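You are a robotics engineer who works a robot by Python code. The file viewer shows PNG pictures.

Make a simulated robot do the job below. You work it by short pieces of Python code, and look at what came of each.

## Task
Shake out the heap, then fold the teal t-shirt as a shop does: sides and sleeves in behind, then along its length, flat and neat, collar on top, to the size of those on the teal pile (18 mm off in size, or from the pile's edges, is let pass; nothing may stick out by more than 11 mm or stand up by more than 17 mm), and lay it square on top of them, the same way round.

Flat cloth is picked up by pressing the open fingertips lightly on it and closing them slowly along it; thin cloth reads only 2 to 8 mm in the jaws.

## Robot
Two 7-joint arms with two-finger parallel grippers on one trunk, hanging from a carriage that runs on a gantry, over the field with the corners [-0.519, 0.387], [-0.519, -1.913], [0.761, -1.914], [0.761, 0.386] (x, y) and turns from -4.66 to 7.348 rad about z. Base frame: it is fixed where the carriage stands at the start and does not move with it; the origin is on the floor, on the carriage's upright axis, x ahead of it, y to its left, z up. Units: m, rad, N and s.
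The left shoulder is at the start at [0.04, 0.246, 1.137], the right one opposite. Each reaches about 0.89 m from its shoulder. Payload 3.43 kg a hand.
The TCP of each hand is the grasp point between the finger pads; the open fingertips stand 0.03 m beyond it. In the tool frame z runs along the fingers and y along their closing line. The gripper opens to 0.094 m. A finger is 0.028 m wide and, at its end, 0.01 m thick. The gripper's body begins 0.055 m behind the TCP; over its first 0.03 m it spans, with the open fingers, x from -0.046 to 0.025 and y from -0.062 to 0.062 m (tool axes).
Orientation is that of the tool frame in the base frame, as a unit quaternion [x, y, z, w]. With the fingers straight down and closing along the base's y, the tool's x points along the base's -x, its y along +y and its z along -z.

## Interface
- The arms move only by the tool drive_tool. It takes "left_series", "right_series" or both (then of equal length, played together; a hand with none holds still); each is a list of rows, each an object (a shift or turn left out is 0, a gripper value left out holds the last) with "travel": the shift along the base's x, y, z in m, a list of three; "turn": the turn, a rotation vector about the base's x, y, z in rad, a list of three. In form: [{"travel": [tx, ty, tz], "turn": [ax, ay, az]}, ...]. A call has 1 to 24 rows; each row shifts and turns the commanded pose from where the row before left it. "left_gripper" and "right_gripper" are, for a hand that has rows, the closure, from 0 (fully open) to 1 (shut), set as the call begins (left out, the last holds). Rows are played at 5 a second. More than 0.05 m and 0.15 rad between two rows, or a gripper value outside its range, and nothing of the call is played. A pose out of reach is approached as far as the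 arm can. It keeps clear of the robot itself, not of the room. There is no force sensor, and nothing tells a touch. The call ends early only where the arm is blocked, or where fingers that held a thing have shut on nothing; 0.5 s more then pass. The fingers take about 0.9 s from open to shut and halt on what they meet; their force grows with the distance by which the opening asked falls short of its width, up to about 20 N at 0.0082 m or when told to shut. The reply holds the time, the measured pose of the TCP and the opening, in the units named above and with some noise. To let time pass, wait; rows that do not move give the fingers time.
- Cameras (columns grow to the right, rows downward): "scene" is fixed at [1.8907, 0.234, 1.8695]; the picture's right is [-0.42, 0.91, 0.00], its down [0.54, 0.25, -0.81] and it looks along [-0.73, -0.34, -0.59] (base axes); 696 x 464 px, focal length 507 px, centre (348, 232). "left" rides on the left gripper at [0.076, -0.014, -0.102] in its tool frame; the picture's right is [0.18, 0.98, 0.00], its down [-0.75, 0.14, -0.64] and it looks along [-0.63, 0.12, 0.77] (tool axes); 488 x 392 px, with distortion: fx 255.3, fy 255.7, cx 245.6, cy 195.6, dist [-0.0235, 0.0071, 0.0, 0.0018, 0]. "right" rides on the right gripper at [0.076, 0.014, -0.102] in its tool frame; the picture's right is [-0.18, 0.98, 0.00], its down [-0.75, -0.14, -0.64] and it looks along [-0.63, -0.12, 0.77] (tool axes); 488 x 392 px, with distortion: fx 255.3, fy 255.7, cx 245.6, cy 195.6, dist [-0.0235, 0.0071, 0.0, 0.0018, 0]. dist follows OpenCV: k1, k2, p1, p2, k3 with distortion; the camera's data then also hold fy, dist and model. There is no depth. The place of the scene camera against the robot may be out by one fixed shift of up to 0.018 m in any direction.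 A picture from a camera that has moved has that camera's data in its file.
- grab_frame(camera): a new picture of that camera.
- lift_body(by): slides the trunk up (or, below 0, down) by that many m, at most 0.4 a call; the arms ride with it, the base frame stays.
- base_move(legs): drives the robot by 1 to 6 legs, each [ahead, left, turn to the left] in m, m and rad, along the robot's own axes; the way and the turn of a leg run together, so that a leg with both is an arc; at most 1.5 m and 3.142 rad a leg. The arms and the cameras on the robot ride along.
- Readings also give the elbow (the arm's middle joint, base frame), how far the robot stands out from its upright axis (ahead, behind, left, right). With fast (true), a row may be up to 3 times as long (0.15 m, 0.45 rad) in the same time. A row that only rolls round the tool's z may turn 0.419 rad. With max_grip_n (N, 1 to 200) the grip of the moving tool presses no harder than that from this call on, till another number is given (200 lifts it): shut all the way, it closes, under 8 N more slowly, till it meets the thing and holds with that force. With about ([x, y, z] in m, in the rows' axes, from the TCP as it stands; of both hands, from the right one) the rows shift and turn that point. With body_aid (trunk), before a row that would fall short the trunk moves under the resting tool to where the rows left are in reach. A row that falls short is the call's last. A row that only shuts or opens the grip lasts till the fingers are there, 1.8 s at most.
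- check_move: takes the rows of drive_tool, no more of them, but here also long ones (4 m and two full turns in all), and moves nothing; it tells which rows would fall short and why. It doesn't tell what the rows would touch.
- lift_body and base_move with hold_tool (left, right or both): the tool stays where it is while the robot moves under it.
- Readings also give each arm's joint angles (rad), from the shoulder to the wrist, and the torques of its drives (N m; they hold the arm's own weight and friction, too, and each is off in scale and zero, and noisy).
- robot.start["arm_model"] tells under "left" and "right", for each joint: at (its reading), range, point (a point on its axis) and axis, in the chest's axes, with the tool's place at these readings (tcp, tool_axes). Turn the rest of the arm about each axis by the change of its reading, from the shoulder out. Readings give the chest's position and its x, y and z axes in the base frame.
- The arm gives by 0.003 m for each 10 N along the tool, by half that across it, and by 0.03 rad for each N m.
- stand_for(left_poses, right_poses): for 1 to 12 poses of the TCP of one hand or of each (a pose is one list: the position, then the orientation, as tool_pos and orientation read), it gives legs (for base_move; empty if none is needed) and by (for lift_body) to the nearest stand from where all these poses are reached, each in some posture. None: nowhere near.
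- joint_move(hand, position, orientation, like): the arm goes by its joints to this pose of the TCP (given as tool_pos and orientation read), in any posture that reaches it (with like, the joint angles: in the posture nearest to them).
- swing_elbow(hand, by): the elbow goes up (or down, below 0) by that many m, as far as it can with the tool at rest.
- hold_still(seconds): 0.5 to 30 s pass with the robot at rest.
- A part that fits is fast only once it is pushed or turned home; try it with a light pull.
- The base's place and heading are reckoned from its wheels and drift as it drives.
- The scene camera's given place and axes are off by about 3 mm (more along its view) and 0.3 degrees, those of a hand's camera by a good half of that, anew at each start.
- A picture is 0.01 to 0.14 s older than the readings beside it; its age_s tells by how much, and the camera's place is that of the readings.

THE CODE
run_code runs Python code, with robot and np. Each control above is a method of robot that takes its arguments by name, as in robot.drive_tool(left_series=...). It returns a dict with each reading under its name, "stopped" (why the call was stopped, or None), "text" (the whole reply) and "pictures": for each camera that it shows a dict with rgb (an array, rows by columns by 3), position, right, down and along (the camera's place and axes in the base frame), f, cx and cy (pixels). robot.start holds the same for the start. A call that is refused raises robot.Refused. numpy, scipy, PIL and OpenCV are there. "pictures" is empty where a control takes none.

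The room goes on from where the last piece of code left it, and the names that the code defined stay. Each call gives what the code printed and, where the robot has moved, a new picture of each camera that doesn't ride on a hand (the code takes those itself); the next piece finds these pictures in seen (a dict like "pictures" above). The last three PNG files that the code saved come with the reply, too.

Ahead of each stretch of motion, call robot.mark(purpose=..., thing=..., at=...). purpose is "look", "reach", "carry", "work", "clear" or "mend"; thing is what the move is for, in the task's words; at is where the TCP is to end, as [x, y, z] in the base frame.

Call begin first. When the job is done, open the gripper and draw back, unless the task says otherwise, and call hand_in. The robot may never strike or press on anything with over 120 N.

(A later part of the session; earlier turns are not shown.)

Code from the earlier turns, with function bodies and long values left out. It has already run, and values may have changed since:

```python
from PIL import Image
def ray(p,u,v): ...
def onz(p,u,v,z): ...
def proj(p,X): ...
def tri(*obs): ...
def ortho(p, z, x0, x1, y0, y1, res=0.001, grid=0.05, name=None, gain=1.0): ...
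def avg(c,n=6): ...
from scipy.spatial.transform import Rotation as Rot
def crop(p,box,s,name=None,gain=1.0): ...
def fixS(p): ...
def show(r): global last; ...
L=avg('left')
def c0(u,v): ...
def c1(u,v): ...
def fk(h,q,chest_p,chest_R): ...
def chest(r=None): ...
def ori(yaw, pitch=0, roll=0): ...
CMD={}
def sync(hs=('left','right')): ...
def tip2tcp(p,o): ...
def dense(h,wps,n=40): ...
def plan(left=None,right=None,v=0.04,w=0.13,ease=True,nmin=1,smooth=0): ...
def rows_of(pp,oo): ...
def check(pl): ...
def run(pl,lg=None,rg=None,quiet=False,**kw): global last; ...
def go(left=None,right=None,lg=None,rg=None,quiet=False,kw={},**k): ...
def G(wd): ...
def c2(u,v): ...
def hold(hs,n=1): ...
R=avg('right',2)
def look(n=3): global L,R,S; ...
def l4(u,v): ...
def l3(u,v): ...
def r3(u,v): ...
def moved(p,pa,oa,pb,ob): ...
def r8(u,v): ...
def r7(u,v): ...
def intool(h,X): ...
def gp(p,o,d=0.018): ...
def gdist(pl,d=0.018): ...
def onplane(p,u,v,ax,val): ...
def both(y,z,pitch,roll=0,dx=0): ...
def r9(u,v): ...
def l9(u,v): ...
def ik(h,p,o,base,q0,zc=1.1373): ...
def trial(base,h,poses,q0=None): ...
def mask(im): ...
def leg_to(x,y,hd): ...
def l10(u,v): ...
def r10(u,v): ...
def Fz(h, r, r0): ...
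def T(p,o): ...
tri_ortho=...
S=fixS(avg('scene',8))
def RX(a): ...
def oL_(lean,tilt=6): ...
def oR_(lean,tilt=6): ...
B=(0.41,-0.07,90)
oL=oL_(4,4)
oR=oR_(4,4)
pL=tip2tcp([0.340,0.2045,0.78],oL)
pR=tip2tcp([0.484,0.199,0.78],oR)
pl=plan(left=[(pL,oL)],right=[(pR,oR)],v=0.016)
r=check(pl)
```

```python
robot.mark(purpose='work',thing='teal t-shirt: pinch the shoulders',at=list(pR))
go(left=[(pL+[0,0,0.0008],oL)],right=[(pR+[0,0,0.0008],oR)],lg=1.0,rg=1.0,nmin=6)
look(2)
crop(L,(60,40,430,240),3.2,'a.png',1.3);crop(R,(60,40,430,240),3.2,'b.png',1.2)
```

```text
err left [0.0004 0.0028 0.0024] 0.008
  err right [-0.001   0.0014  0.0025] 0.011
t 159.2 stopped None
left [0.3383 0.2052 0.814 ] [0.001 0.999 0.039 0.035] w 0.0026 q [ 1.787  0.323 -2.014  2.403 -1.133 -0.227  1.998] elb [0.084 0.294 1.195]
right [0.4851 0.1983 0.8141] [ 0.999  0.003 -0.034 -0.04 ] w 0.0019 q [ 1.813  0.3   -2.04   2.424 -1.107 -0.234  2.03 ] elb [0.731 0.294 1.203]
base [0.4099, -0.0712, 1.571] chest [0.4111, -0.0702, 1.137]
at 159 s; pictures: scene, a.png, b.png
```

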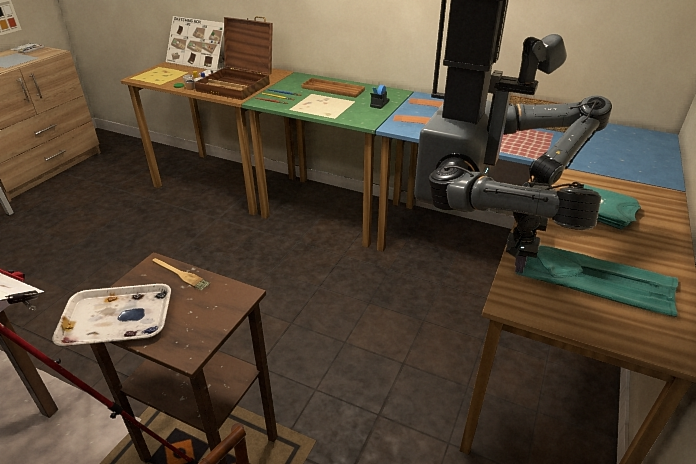

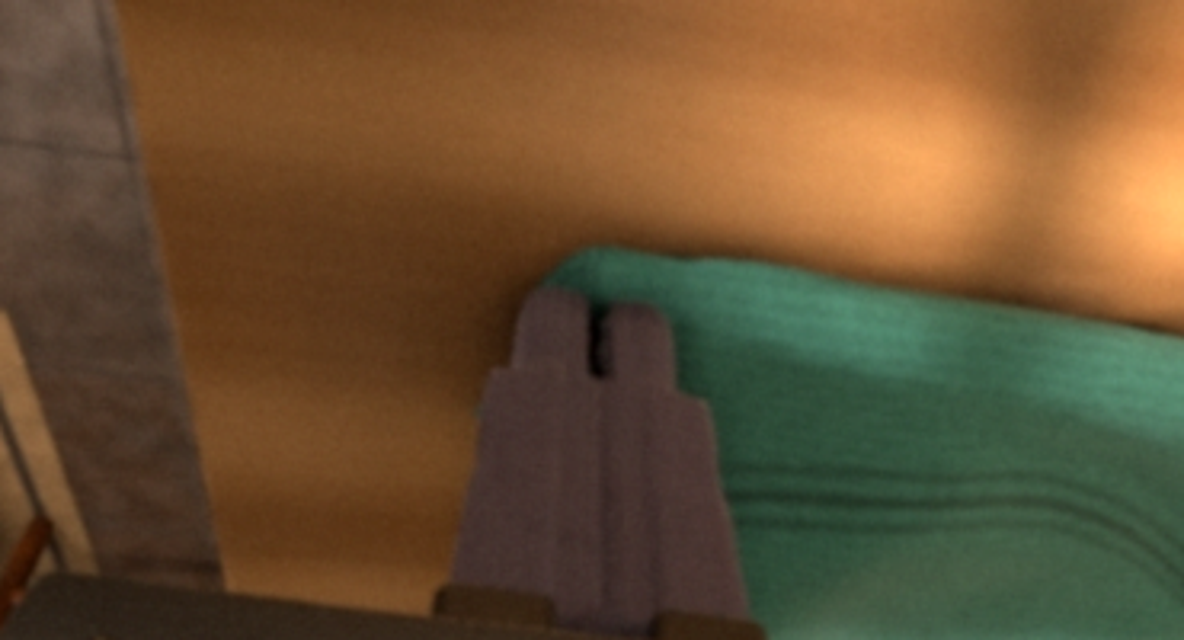

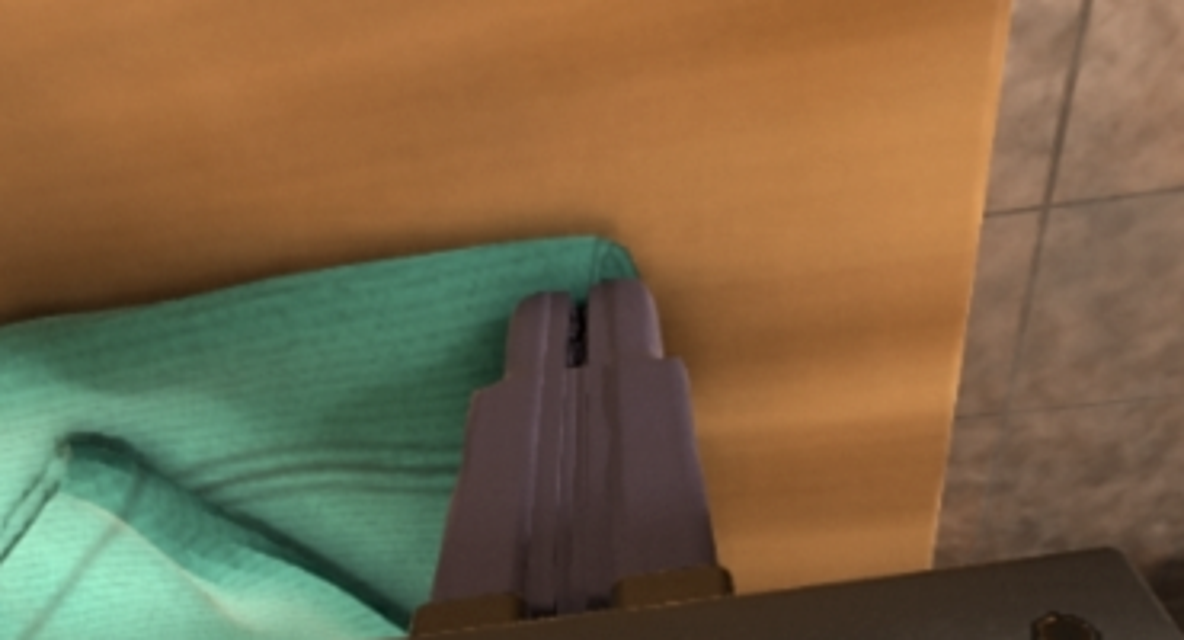

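```python
robot.mark(purpose='work',thing='teal t-shirt: draw its collar end over the table edge',at=[0.486,0.10,0.82])
go(left=[(pL+[0,-0.004,0.008],oL),(pL+[0,-0.018,0.011],oL)],right=[(pR+[0,-0.004,0.008],oR),(pR+[0,-0.018,0.011],oR)],v=0.008)
look(3)
crop(L,(60,40,430,240),3.2,'a.png',1.3);crop(R,(60,40,430,240),3.2,'b.png',1.2);crop(S,(490,228,696,330),6,'c.png',1.8)
```

```text
t 160.4 stopped None
left [0.3381 0.1848 0.8226] [0.001 0.999 0.036 0.036] w 0.0024 q [ 1.803  0.302 -1.988  2.464 -1.154 -0.218  2.086] elb [0.092 0.295 1.2  ]
right [0.486  0.1781 0.8224] [ 0.999  0.001 -0.035 -0.037] w 0.0019 q [ 1.841  0.276 -2.025  2.485 -1.11  -0.223  2.114] elb [0.722 0.294 1.212]
base [0.4099, -0.0712, 1.571] chest [0.4111, -0.0711, 1.136]
at 160 s; pictures: scene, a.png, b.png, c.png
```

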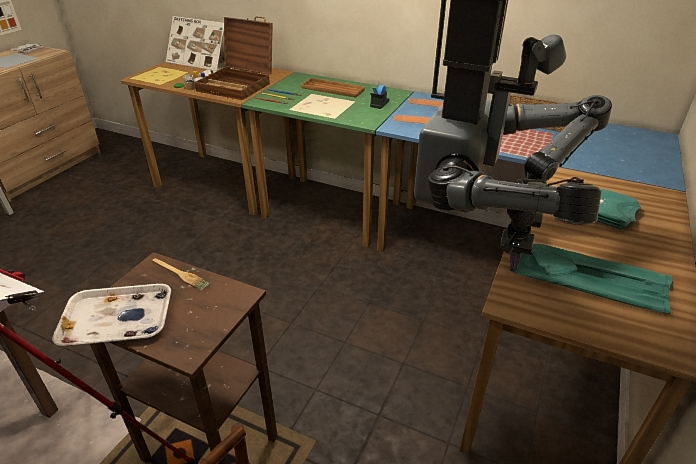

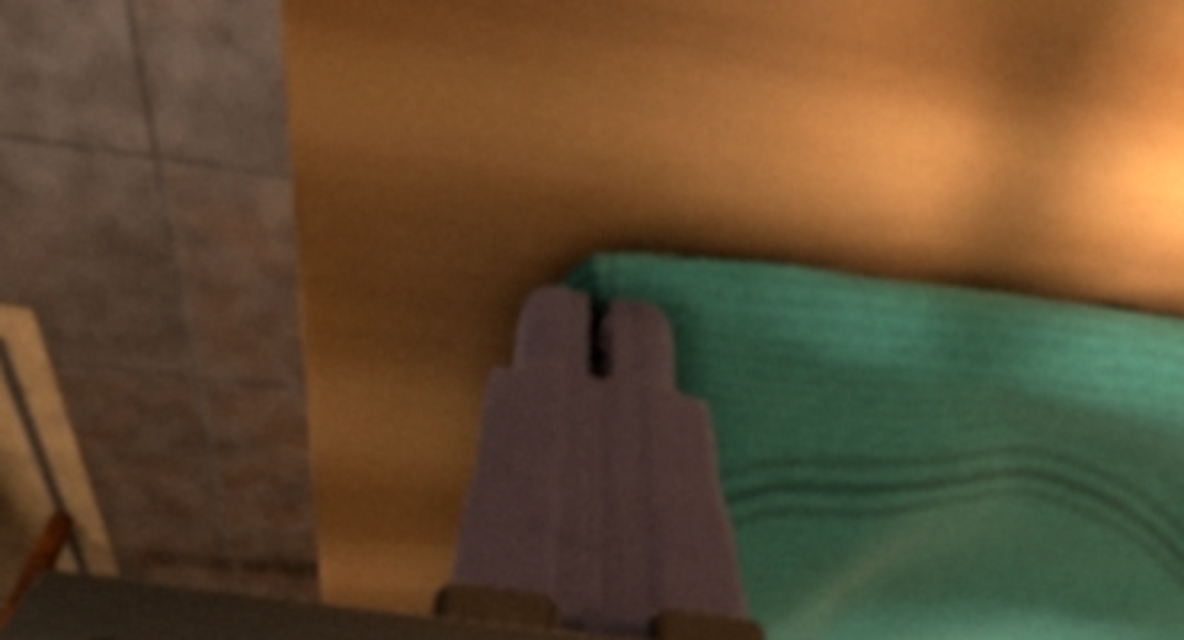

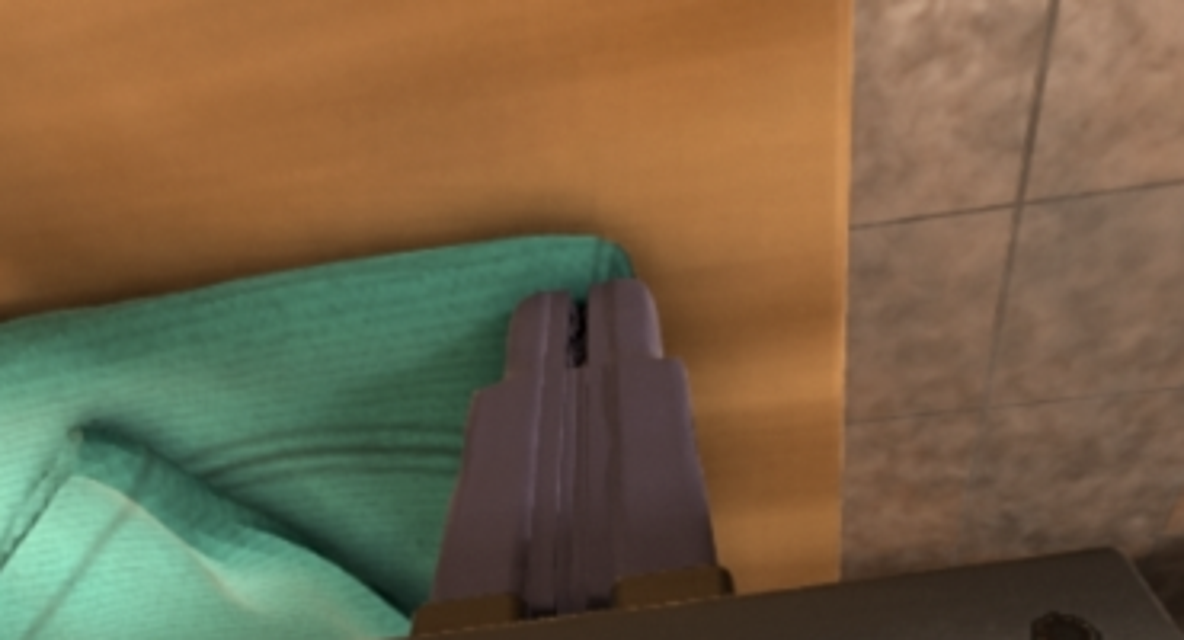

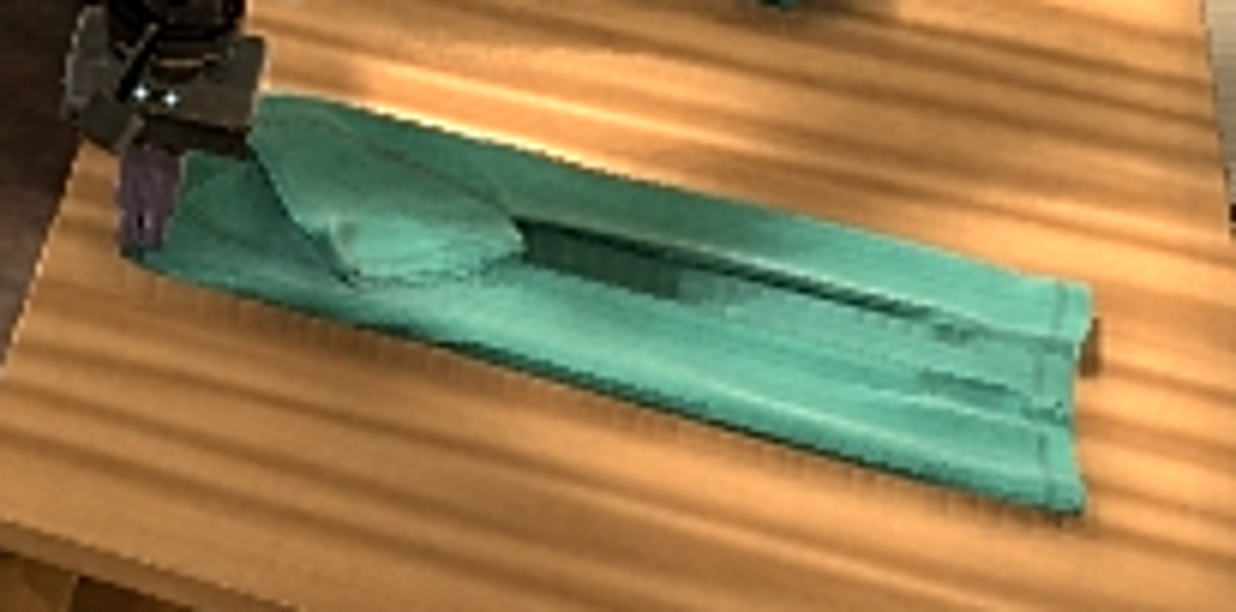

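```python
r=robot.base_move(legs=[[-0.080,0,0]]);show(r);sync()
look(3)
crop(L,(60,40,430,240),3.2,'a.png',1.3);crop(R,(60,40,430,240),3.2,'b.png',1.2);ortho(S,0.788,0.24,0.58,0.05,0.66,res=0.0007,name='c.png',gain=1.7)
```

```text
t 161.9 stopped None
left [0.338  0.1061 0.8224] [0.001 0.999 0.036 0.036] w 0.0024 q [ 1.803  0.302 -1.988  2.464 -1.152 -0.218  2.084] elb [0.091 0.216 1.2  ]
right [0.486  0.0996 0.8216] [ 0.999  0.002 -0.035 -0.036] w 0.0019 q [ 1.84   0.276 -2.026  2.484 -1.11  -0.227  2.112] elb [0.722 0.215 1.211]
base [0.4125, -0.1487, 1.563] chest [0.4111, -0.1498, 1.136]
at 162 s; pictures: scene, a.png, b.png, c.png
```

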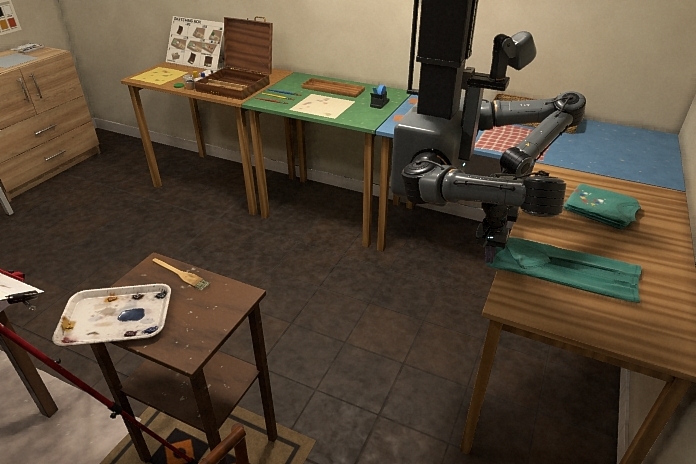

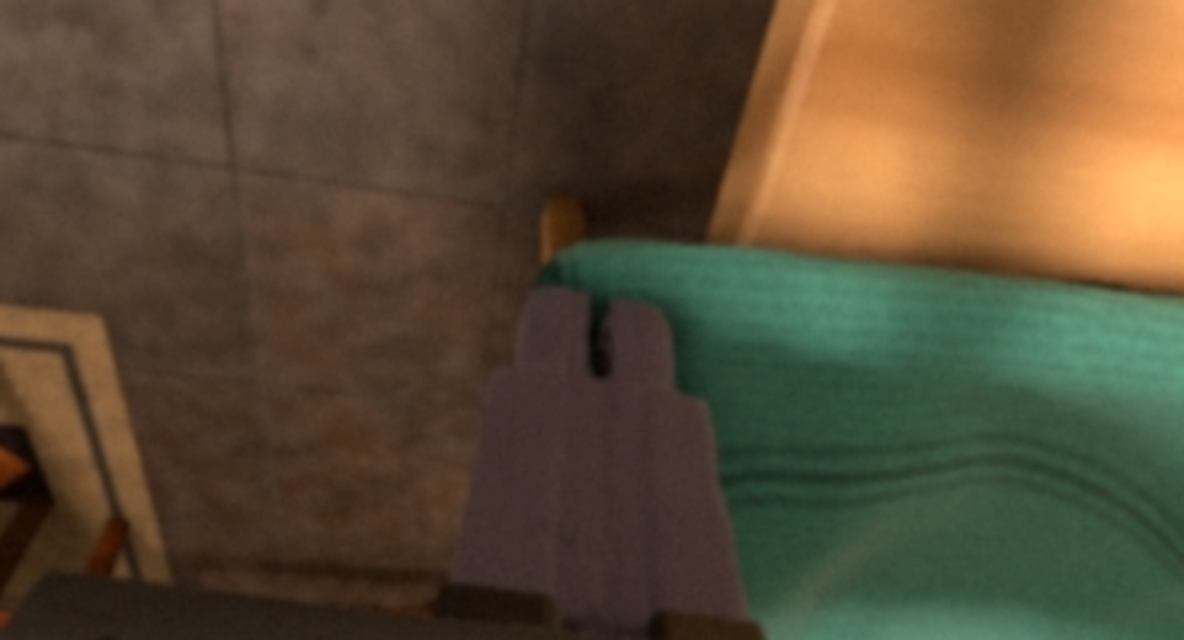

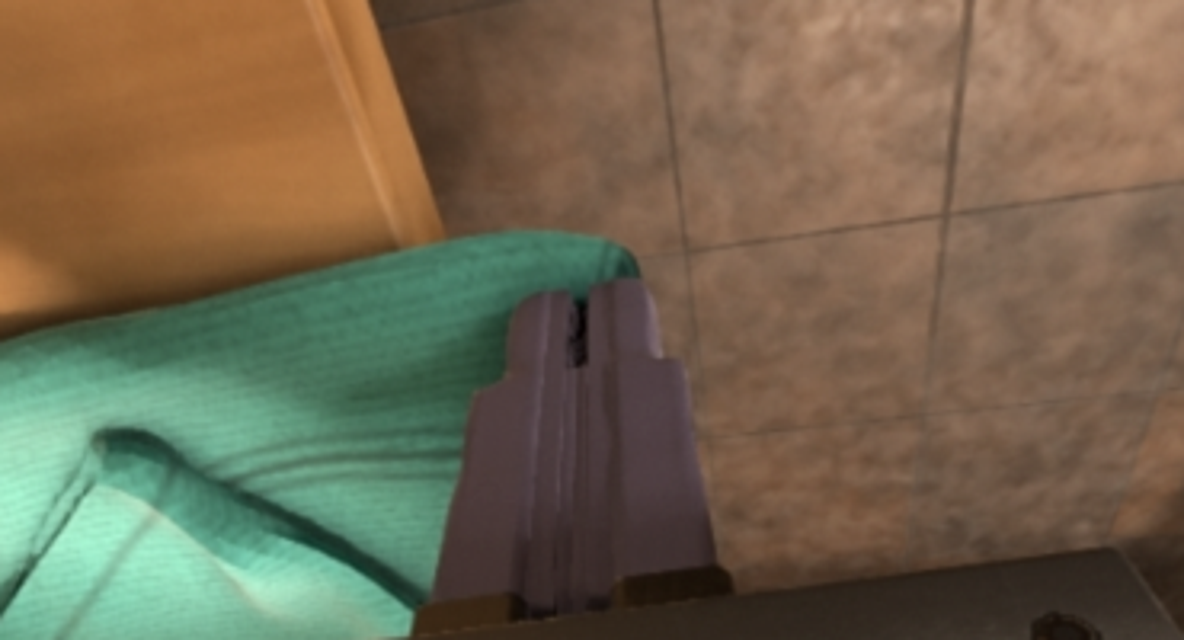

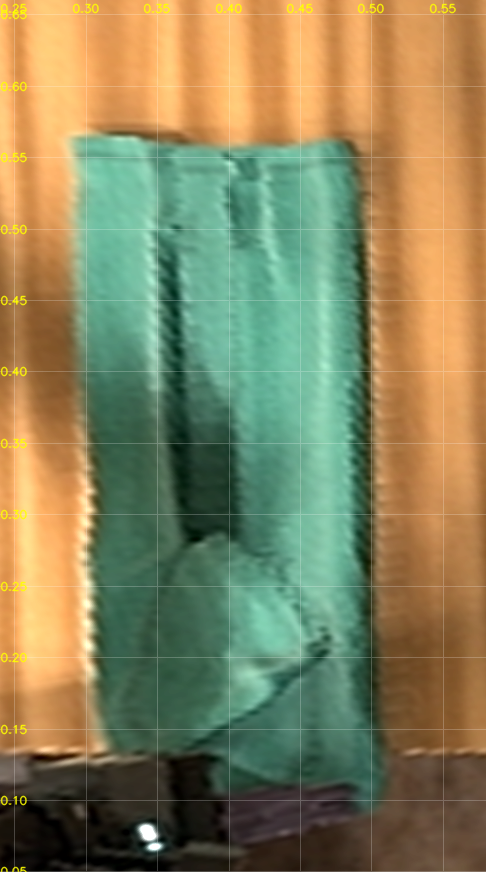

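```python
robot.mark(purpose='clear',thing='shoulders of the teal t-shirt',at=[0.486,0.13,0.9])
run(hold(['left','right']),lg=G(0.03),rg=G(0.03),quiet=True)
pl=plan(left=[T([0.338,0.112,0.84],oL_(4,4)),T([0.325,0.20,0.90],oL_(2,5))],right=[T([0.486,0.106,0.84],oR_(4,4)),T([0.485,0.20,0.90],oR_(2,5))],v=0.04,smooth=8)
r=check(pl)
if 'every row' in r['text']:
    robot.mark(purpose='reach',thing='hem of the teal t-shirt',at=[0.468,0.55,0.875])
    run(pl,lg=G(0.04),rg=G(0.04))
    look(4);S14,L14,R14=S,L,R
    crop(L,(0,0,488,250),2.5,'a.png',1.3);crop(R,(0,0,488,250),2.5,'b.png',1.2)
    tri_ortho(0.26,0.55,0.05,0.6,res=0.0006,z=0.788)
```

```text
CHECK 5 rows: every row is in reach
t 164.7 stopped None
left [0.3223 0.1986 0.9305] [0.001 0.999 0.017 0.045] w 0.0403 q [ 2.018  0.534 -1.836  2.292 -1.21   0.215  1.761] elb [0.018 0.17  1.261]
right [0.4879 0.1986 0.9303] [ 0.999  0.001 -0.042 -0.018] w 0.0398 q [ 2.032  0.487 -1.85   2.272 -1.189  0.222  1.787] elb [0.789 0.174 1.268]
base [0.4125, -0.149, 1.563] chest [0.4111, -0.1505, 1.1362]
at 165 s; pictures: scene, a.png, b.png, c.png
```

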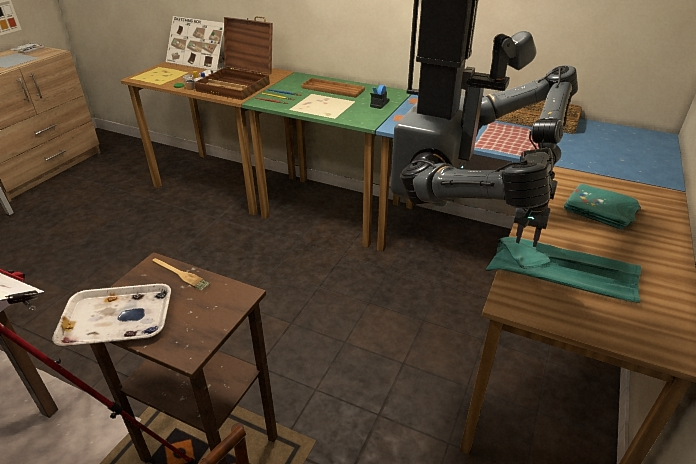

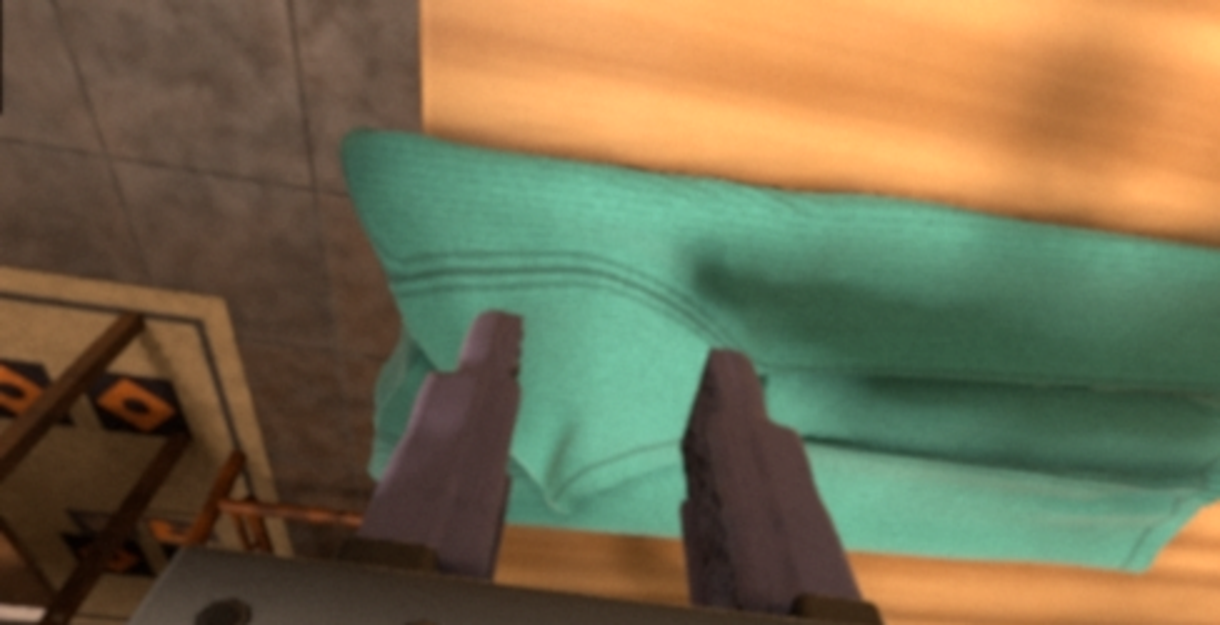

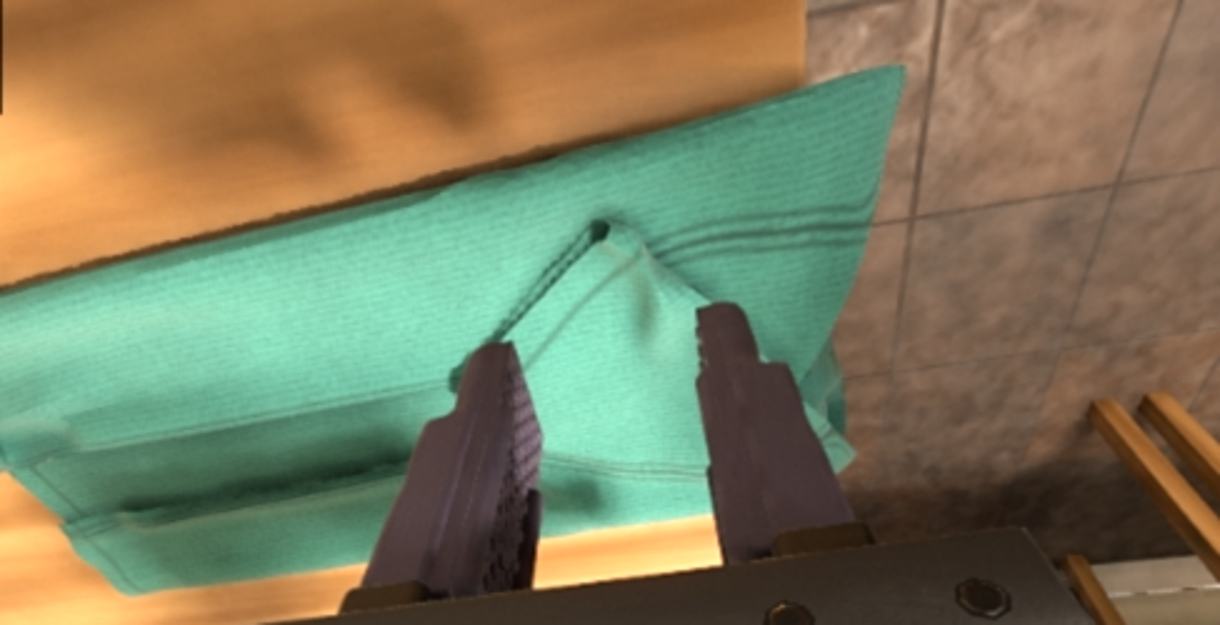

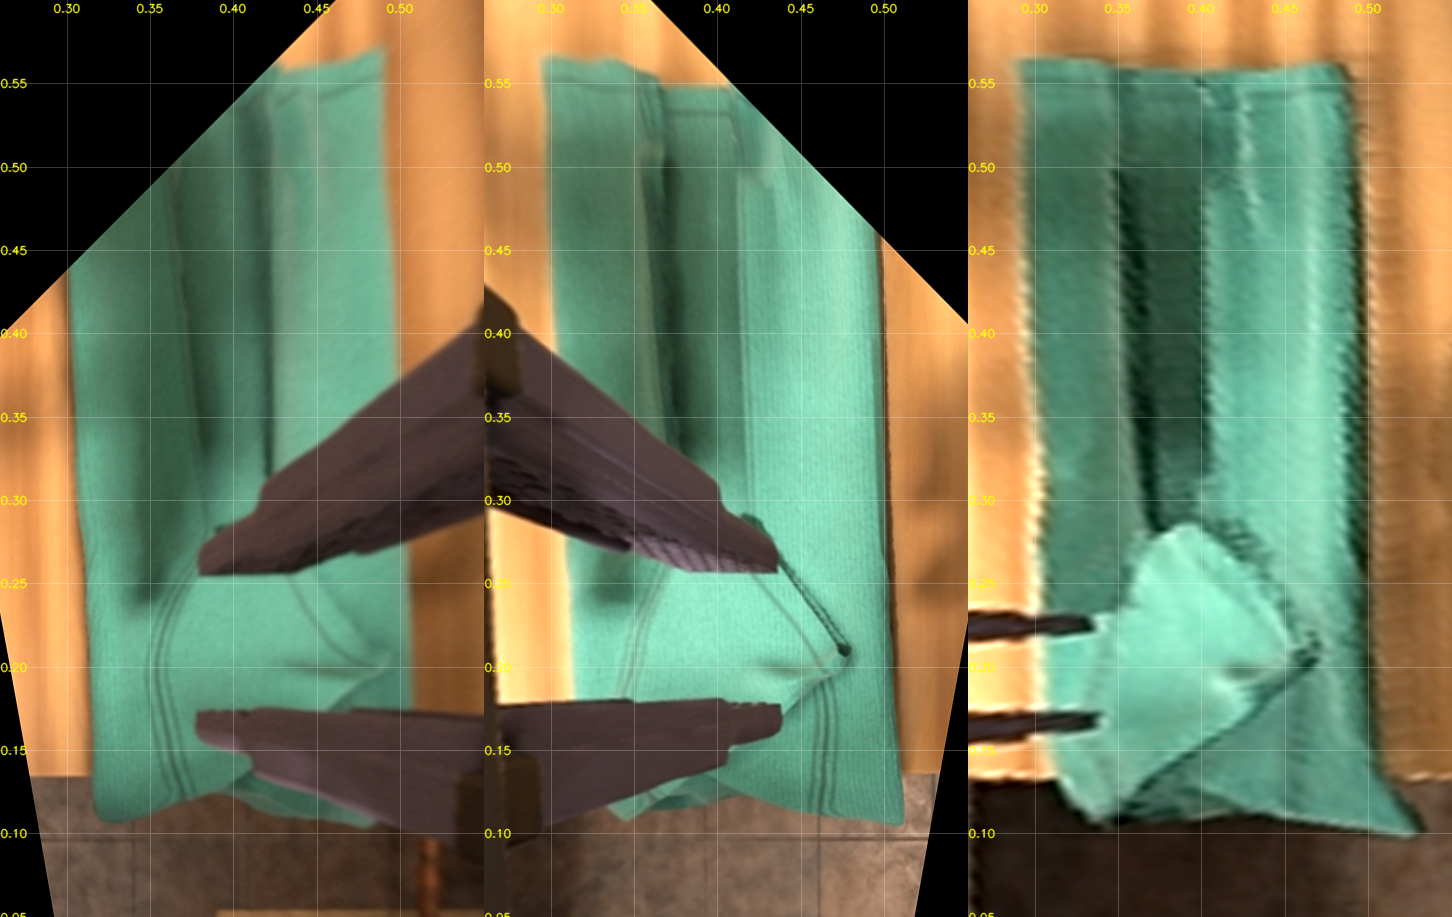

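```python
r=robot.base_move(legs=[leg_to(0.402,-0.04,90)]);show(r);sync()
oL=oL_(-4,2);oR=oR_(-4,2)
pl=plan(left=[T([0.310,0.548,0.845],oL)],right=[T([0.476,0.545,0.845],oR)],v=0.045)
r=check(pl)
if 'every row' in r['text']:
    run(pl)
    look(4);S15,L15,R15=S,L,R
    crop(L,(0,0,488,250),2.5,'a.png',1.3);crop(R,(0,0,488,250),2.5,'b.png',1.2)
    a=ortho(L,0.788,0.26,0.54,0.4,0.62,res=0.0004,gain=1.3);b=ortho(R,0.788,0.26,0.54,0.4,0.62,res=0.0004,gain=1.2)
    Image.fromarray(np.hstack([a,b])).save('c.png')
```

```text
t 166.3 stopped None
left [0.3093 0.3057 0.9299] [-0.003  0.999  0.018  0.044] w 0.0403 q [ 2.016  0.532 -1.838  2.293 -1.21   0.213  1.765] elb [0.006 0.276 1.261]
right [0.4748 0.3067 0.9298] [ 0.999  0.004 -0.042 -0.018] w 0.0398 q [ 2.032  0.485 -1.85   2.274 -1.189  0.218  1.791] elb [0.776 0.285 1.268]
base [0.3979, -0.0433, 1.577] chest [0.4003, -0.0424, 1.1362]
CHECK 7 rows: every row is in reach
t 168.2 stopped None
left [0.3092 0.5506 0.8746] [-0.001  0.999 -0.035  0.02 ] w 0.0403 q [ 1.831  0.115 -2.121  1.098 -1.222  0.541  0.986] elb [0.139  0.329  1.2081]
right [0.4768 0.5481 0.8749] [ 0.999  0.002 -0.02   0.036] w 0.0398 q [ 1.841  0.105 -2.135  1.117 -1.201  0.552  1.025] elb [0.653 0.332 1.212]
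base [0.3979, -0.043, 1.577] chest [0.4003, -0.0418, 1.1368]
at 168 s; pictures: scene, a.png, b.png, c.png
```

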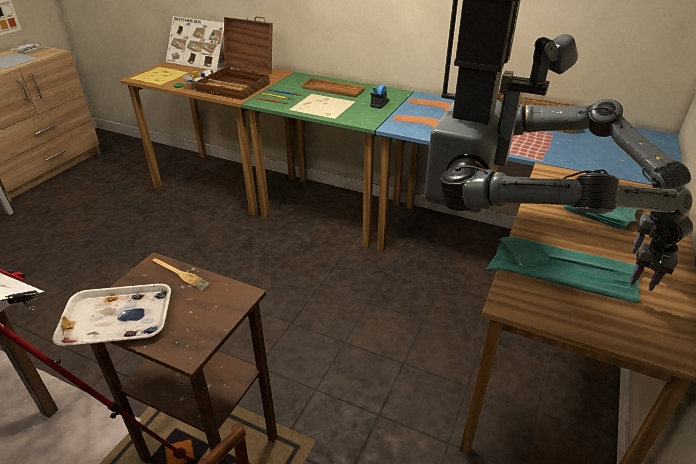

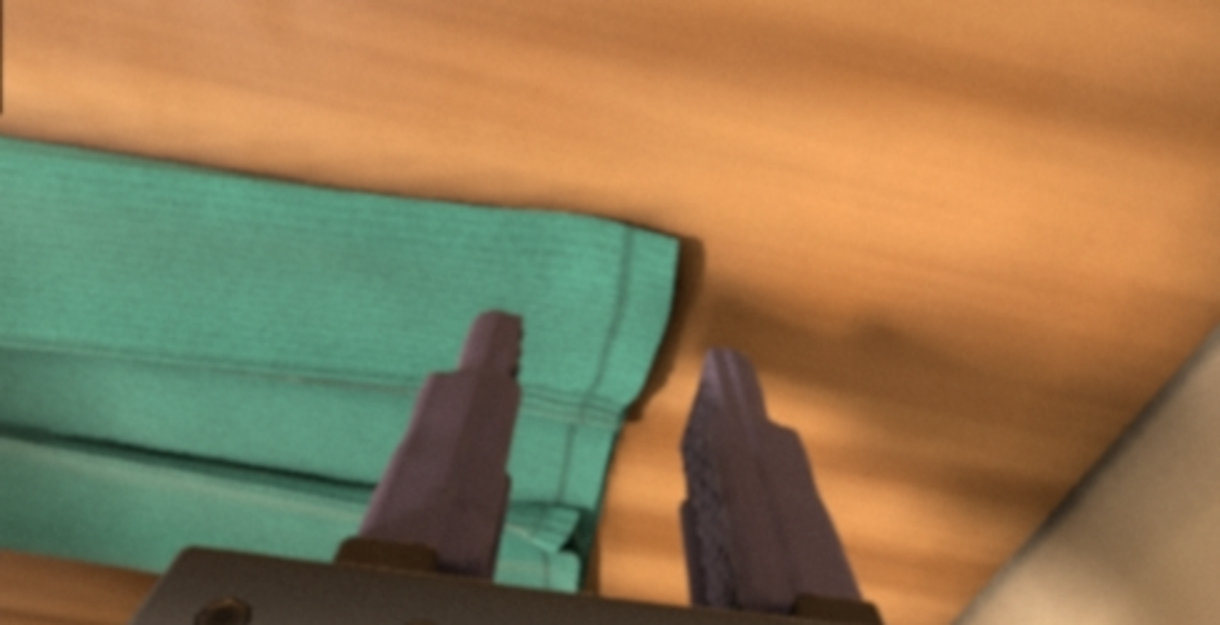

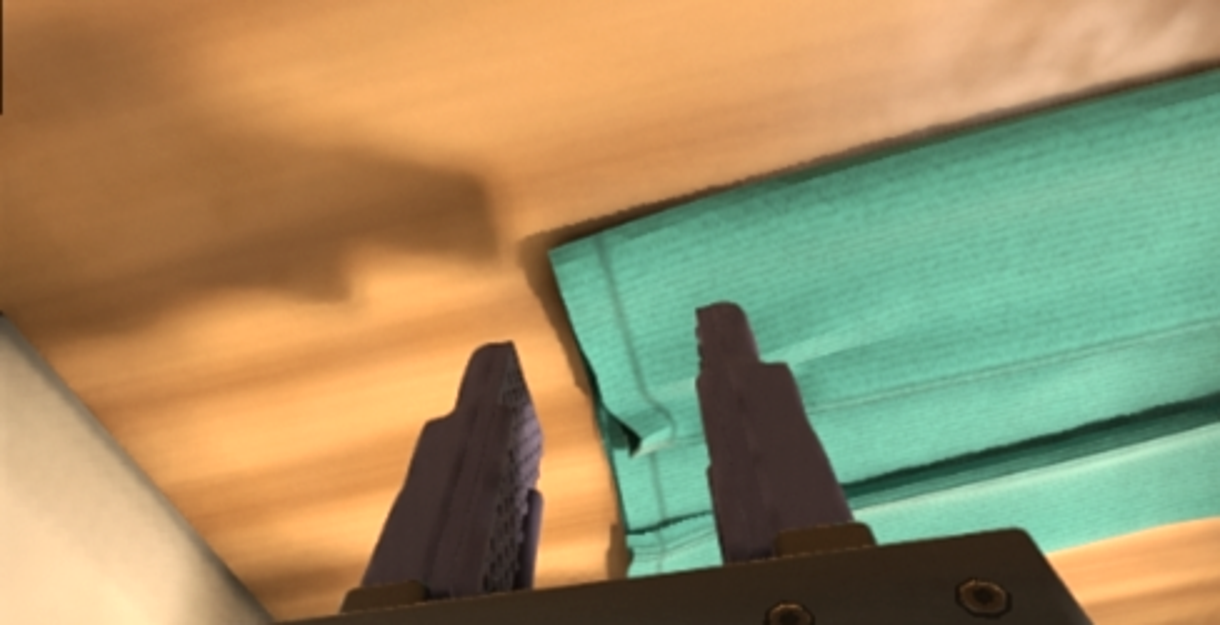

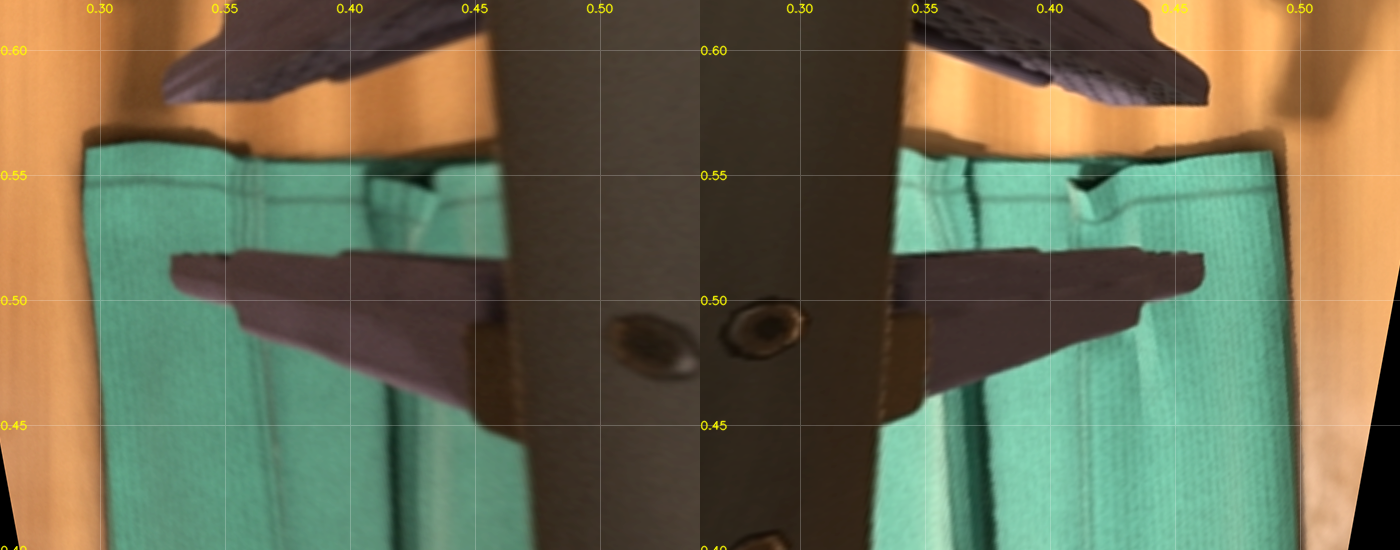

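```python
pL=tip2tcp([0.3095,0.549,0.78],oL);pL[2]=0.8108;pR=tip2tcp([0.4745,0.545,0.78],oR);pR[2]=0.8108
robot.mark(purpose='reach',thing='hem corners of the teal t-shirt',at=list(pR))
r0=go(left=[(pL,oL)],right=[(pR,oR)],v=0.016)
print(np.array(r0['left_tool_pos'])-pL,np.array(r0['right_tool_pos'])-pR)
look(2)
crop(L,(140,80,350,240),4.5,'a.png',1.3);crop(R,(140,80,350,240),4.5,'b.png',1.2)
```

```text
t 169.7 stopped None
left [0.3083 0.5521 0.8125] [-0.001  0.999 -0.033  0.02 ] w 0.0403 q [ 1.733  0.096 -2.173  1.061 -1.121  0.497  1.009] elb [0.145 0.335 1.173]
right [0.4754 0.5487 0.8127] [ 0.999  0.001 -0.019  0.035] w 0.0401 q [ 1.742  0.08  -2.185  1.077 -1.107  0.508  1.049] elb [0.646 0.338 1.176]
base [0.3979, -0.0429, 1.577] chest [0.4004, -0.0415, 1.1355]
[-0.0002  0.001   0.0017] [-0.0001  0.0016  0.0019]
at 170 s; pictures: scene, a.png, b.png
```

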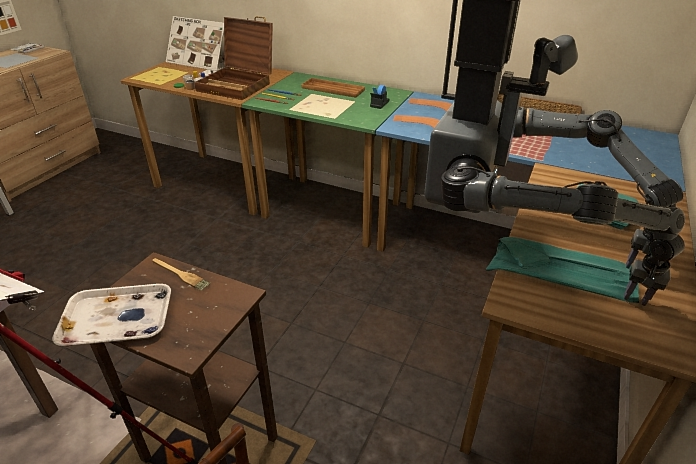

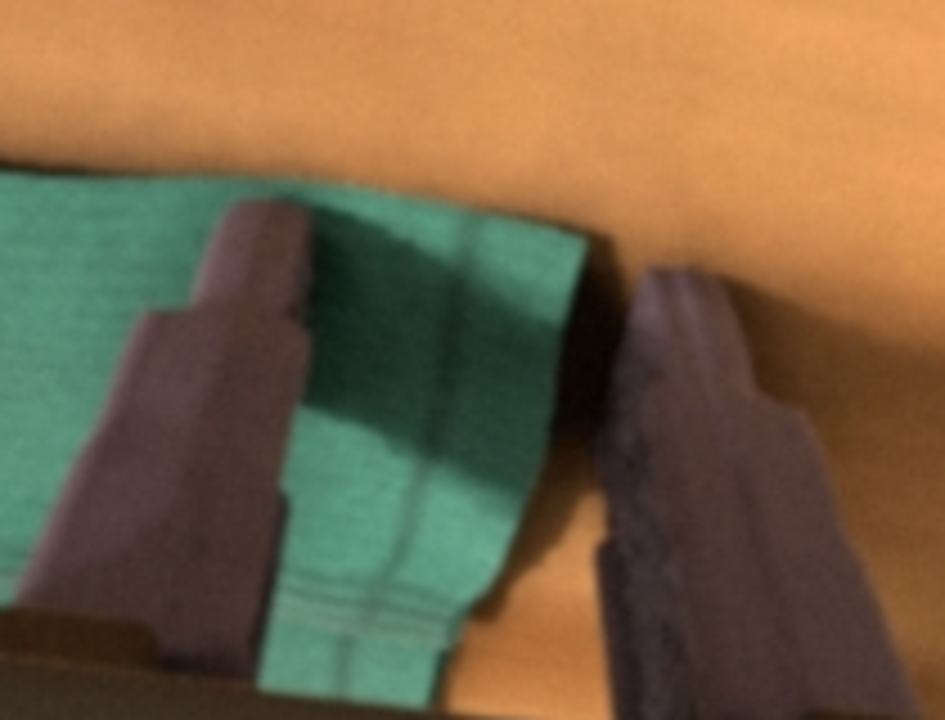

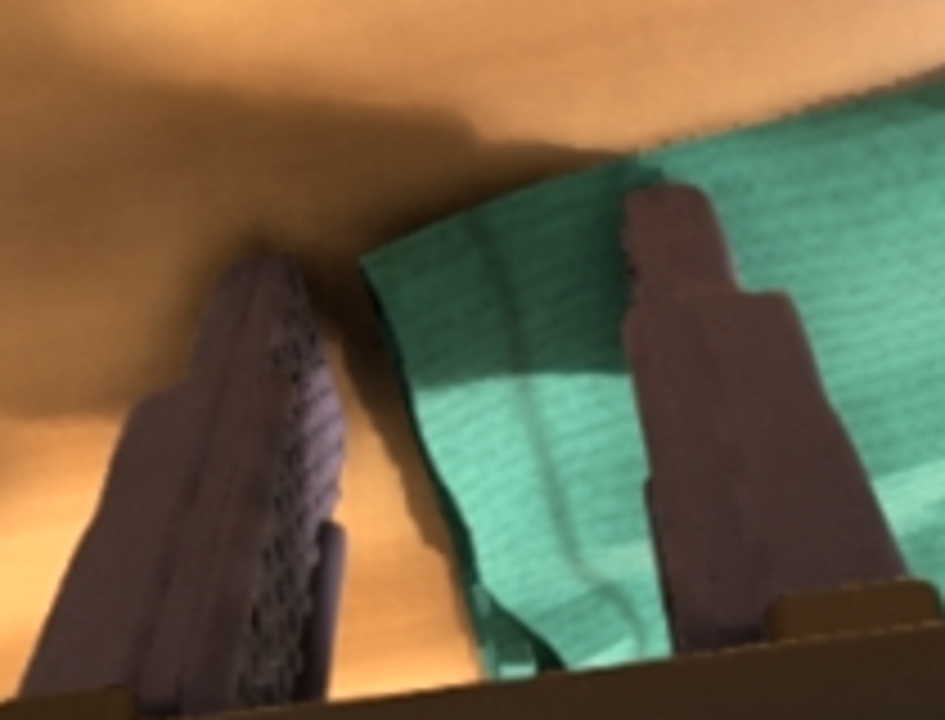

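```python
robot.mark(purpose='work',thing='teal t-shirt: pinch the hem corners',at=list(pR+[0,-0.016,0]))
for wd,dy,dz in((0.028,-0.006,0.0),(0.016,-0.012,0.0),(0.0,-0.017,0.0005)):
    pl={}
    for h,p,o in(('left',pL,oL),('right',pR,oR)):
        e=p+[0,dy,dz];n=1 if wd else 5
        pl[h]=(np.array([CMD[h][0]]+[e]*n),Rot.concatenate([o]*(n+1)))
    run(pl,lg=G(wd),rg=G(wd),quiet=bool(wd))
look(2)
crop(L,(60,40,430,240),3.2,'a.png',1.3);crop(R,(60,40,430,240),3.2,'b.png',1.2)
```

```text
err left [0.0001 0.0026 0.0024] 0.009
  err right [-0.0002  0.0019  0.0027] 0.004
  err left [0.0006 0.0018 0.0024] 0.005
  err right [-0.0002  0.0021  0.0026] 0.003
t 172.8 stopped None
left [0.3091 0.5359 0.8137] [-0.001  0.999 -0.034  0.02 ] w 0.008 q [ 1.745  0.141 -2.14   1.164 -1.127  0.447  1.051] elb [0.13  0.333 1.178]
right [0.4753 0.5322 0.8139] [ 0.999  0.001 -0.017  0.035] w 0.0065 q [ 1.756  0.126 -2.15   1.182 -1.114  0.452  1.094] elb [0.661 0.337 1.181]
base [0.3979, -0.0429, 1.577] chest [0.4004, -0.0411, 1.1353]
at 173 s; pictures: scene, a.png, b.png
```

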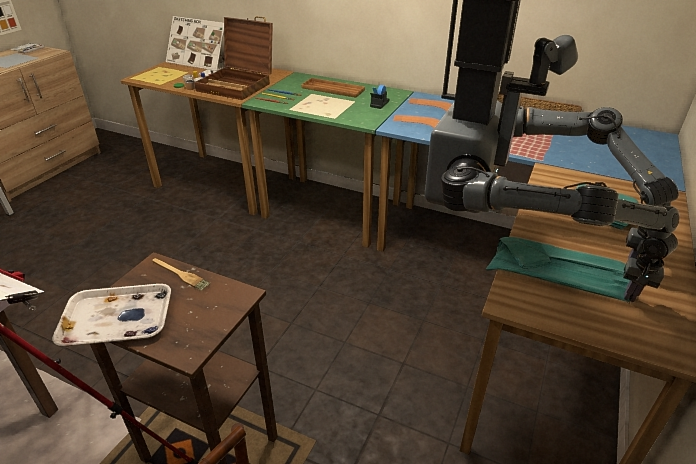

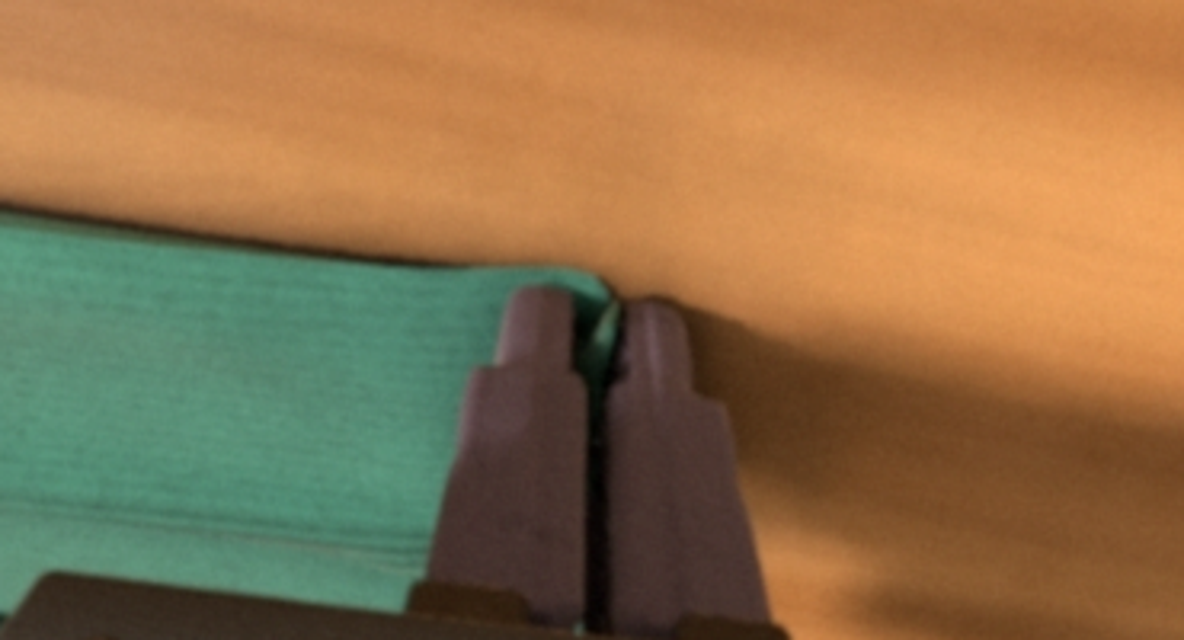

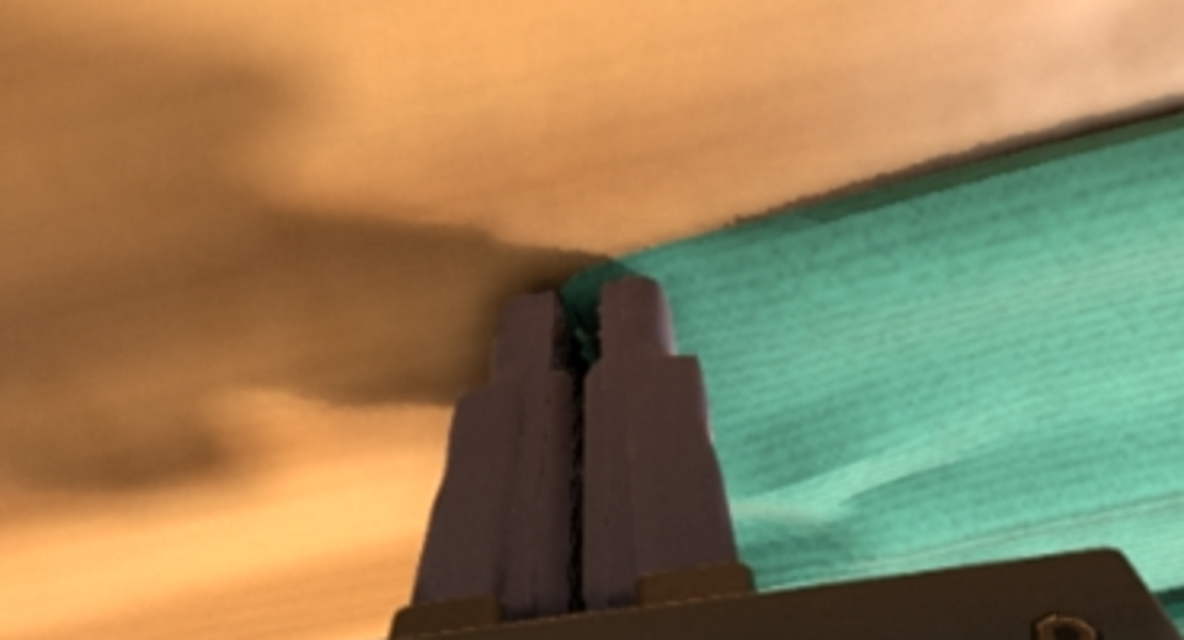

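```python
def two(y,z,lean,dx=0,tilt=3):
    return T([0.3095+dx,y+0.002,z],oL_(lean,tilt)),T([0.4745+dx,y-0.002,z],oR_(lean,tilt))
def seq(W,**k):return plan(left=[w[0] for w in W],right=[w[1] for w in W],**k)
pl=seq([two(0.520,0.81,-5,0.0005),two(0.475,0.885,-5,0.003),two(0.41,0.948,-3,0.006)],v=0.022,smooth=8)
r=check(pl)
if 'every row' in r['text']:
    robot.mark(purpose='work',thing='teal t-shirt: fold it along its length',at=[0.497,0.13,0.83])
    run(pl)
    look(2);crop(L,(0,0,488,250),2.5,'a.png',1.3);crop(R,(0,0,488,250),2.5,'b.png',1.2);crop(S,(470,180,696,330),5,'c.png',1.6)
```

```text
CHECK 11 rows: every row is in reach
t 175.5 stopped None
left [0.3136 0.4138 0.9783] [ 0.     0.999 -0.025  0.028] w 0.0041 q [ 2.147  0.384 -1.99   1.827 -1.201  0.524  1.424] elb [0.052 0.275 1.302]
right [0.4825 0.4101 0.9787] [ 0.999  0.002 -0.027  0.027] w 0.0041 q [ 2.124  0.401 -1.953  1.84  -1.236  0.51   1.431] elb [0.75  0.282 1.296]
base [0.3979, -0.0429, 1.577] chest [0.4003, -0.0417, 1.1362]
at 176 s; pictures: scene, a.png, b.png, c.png
```

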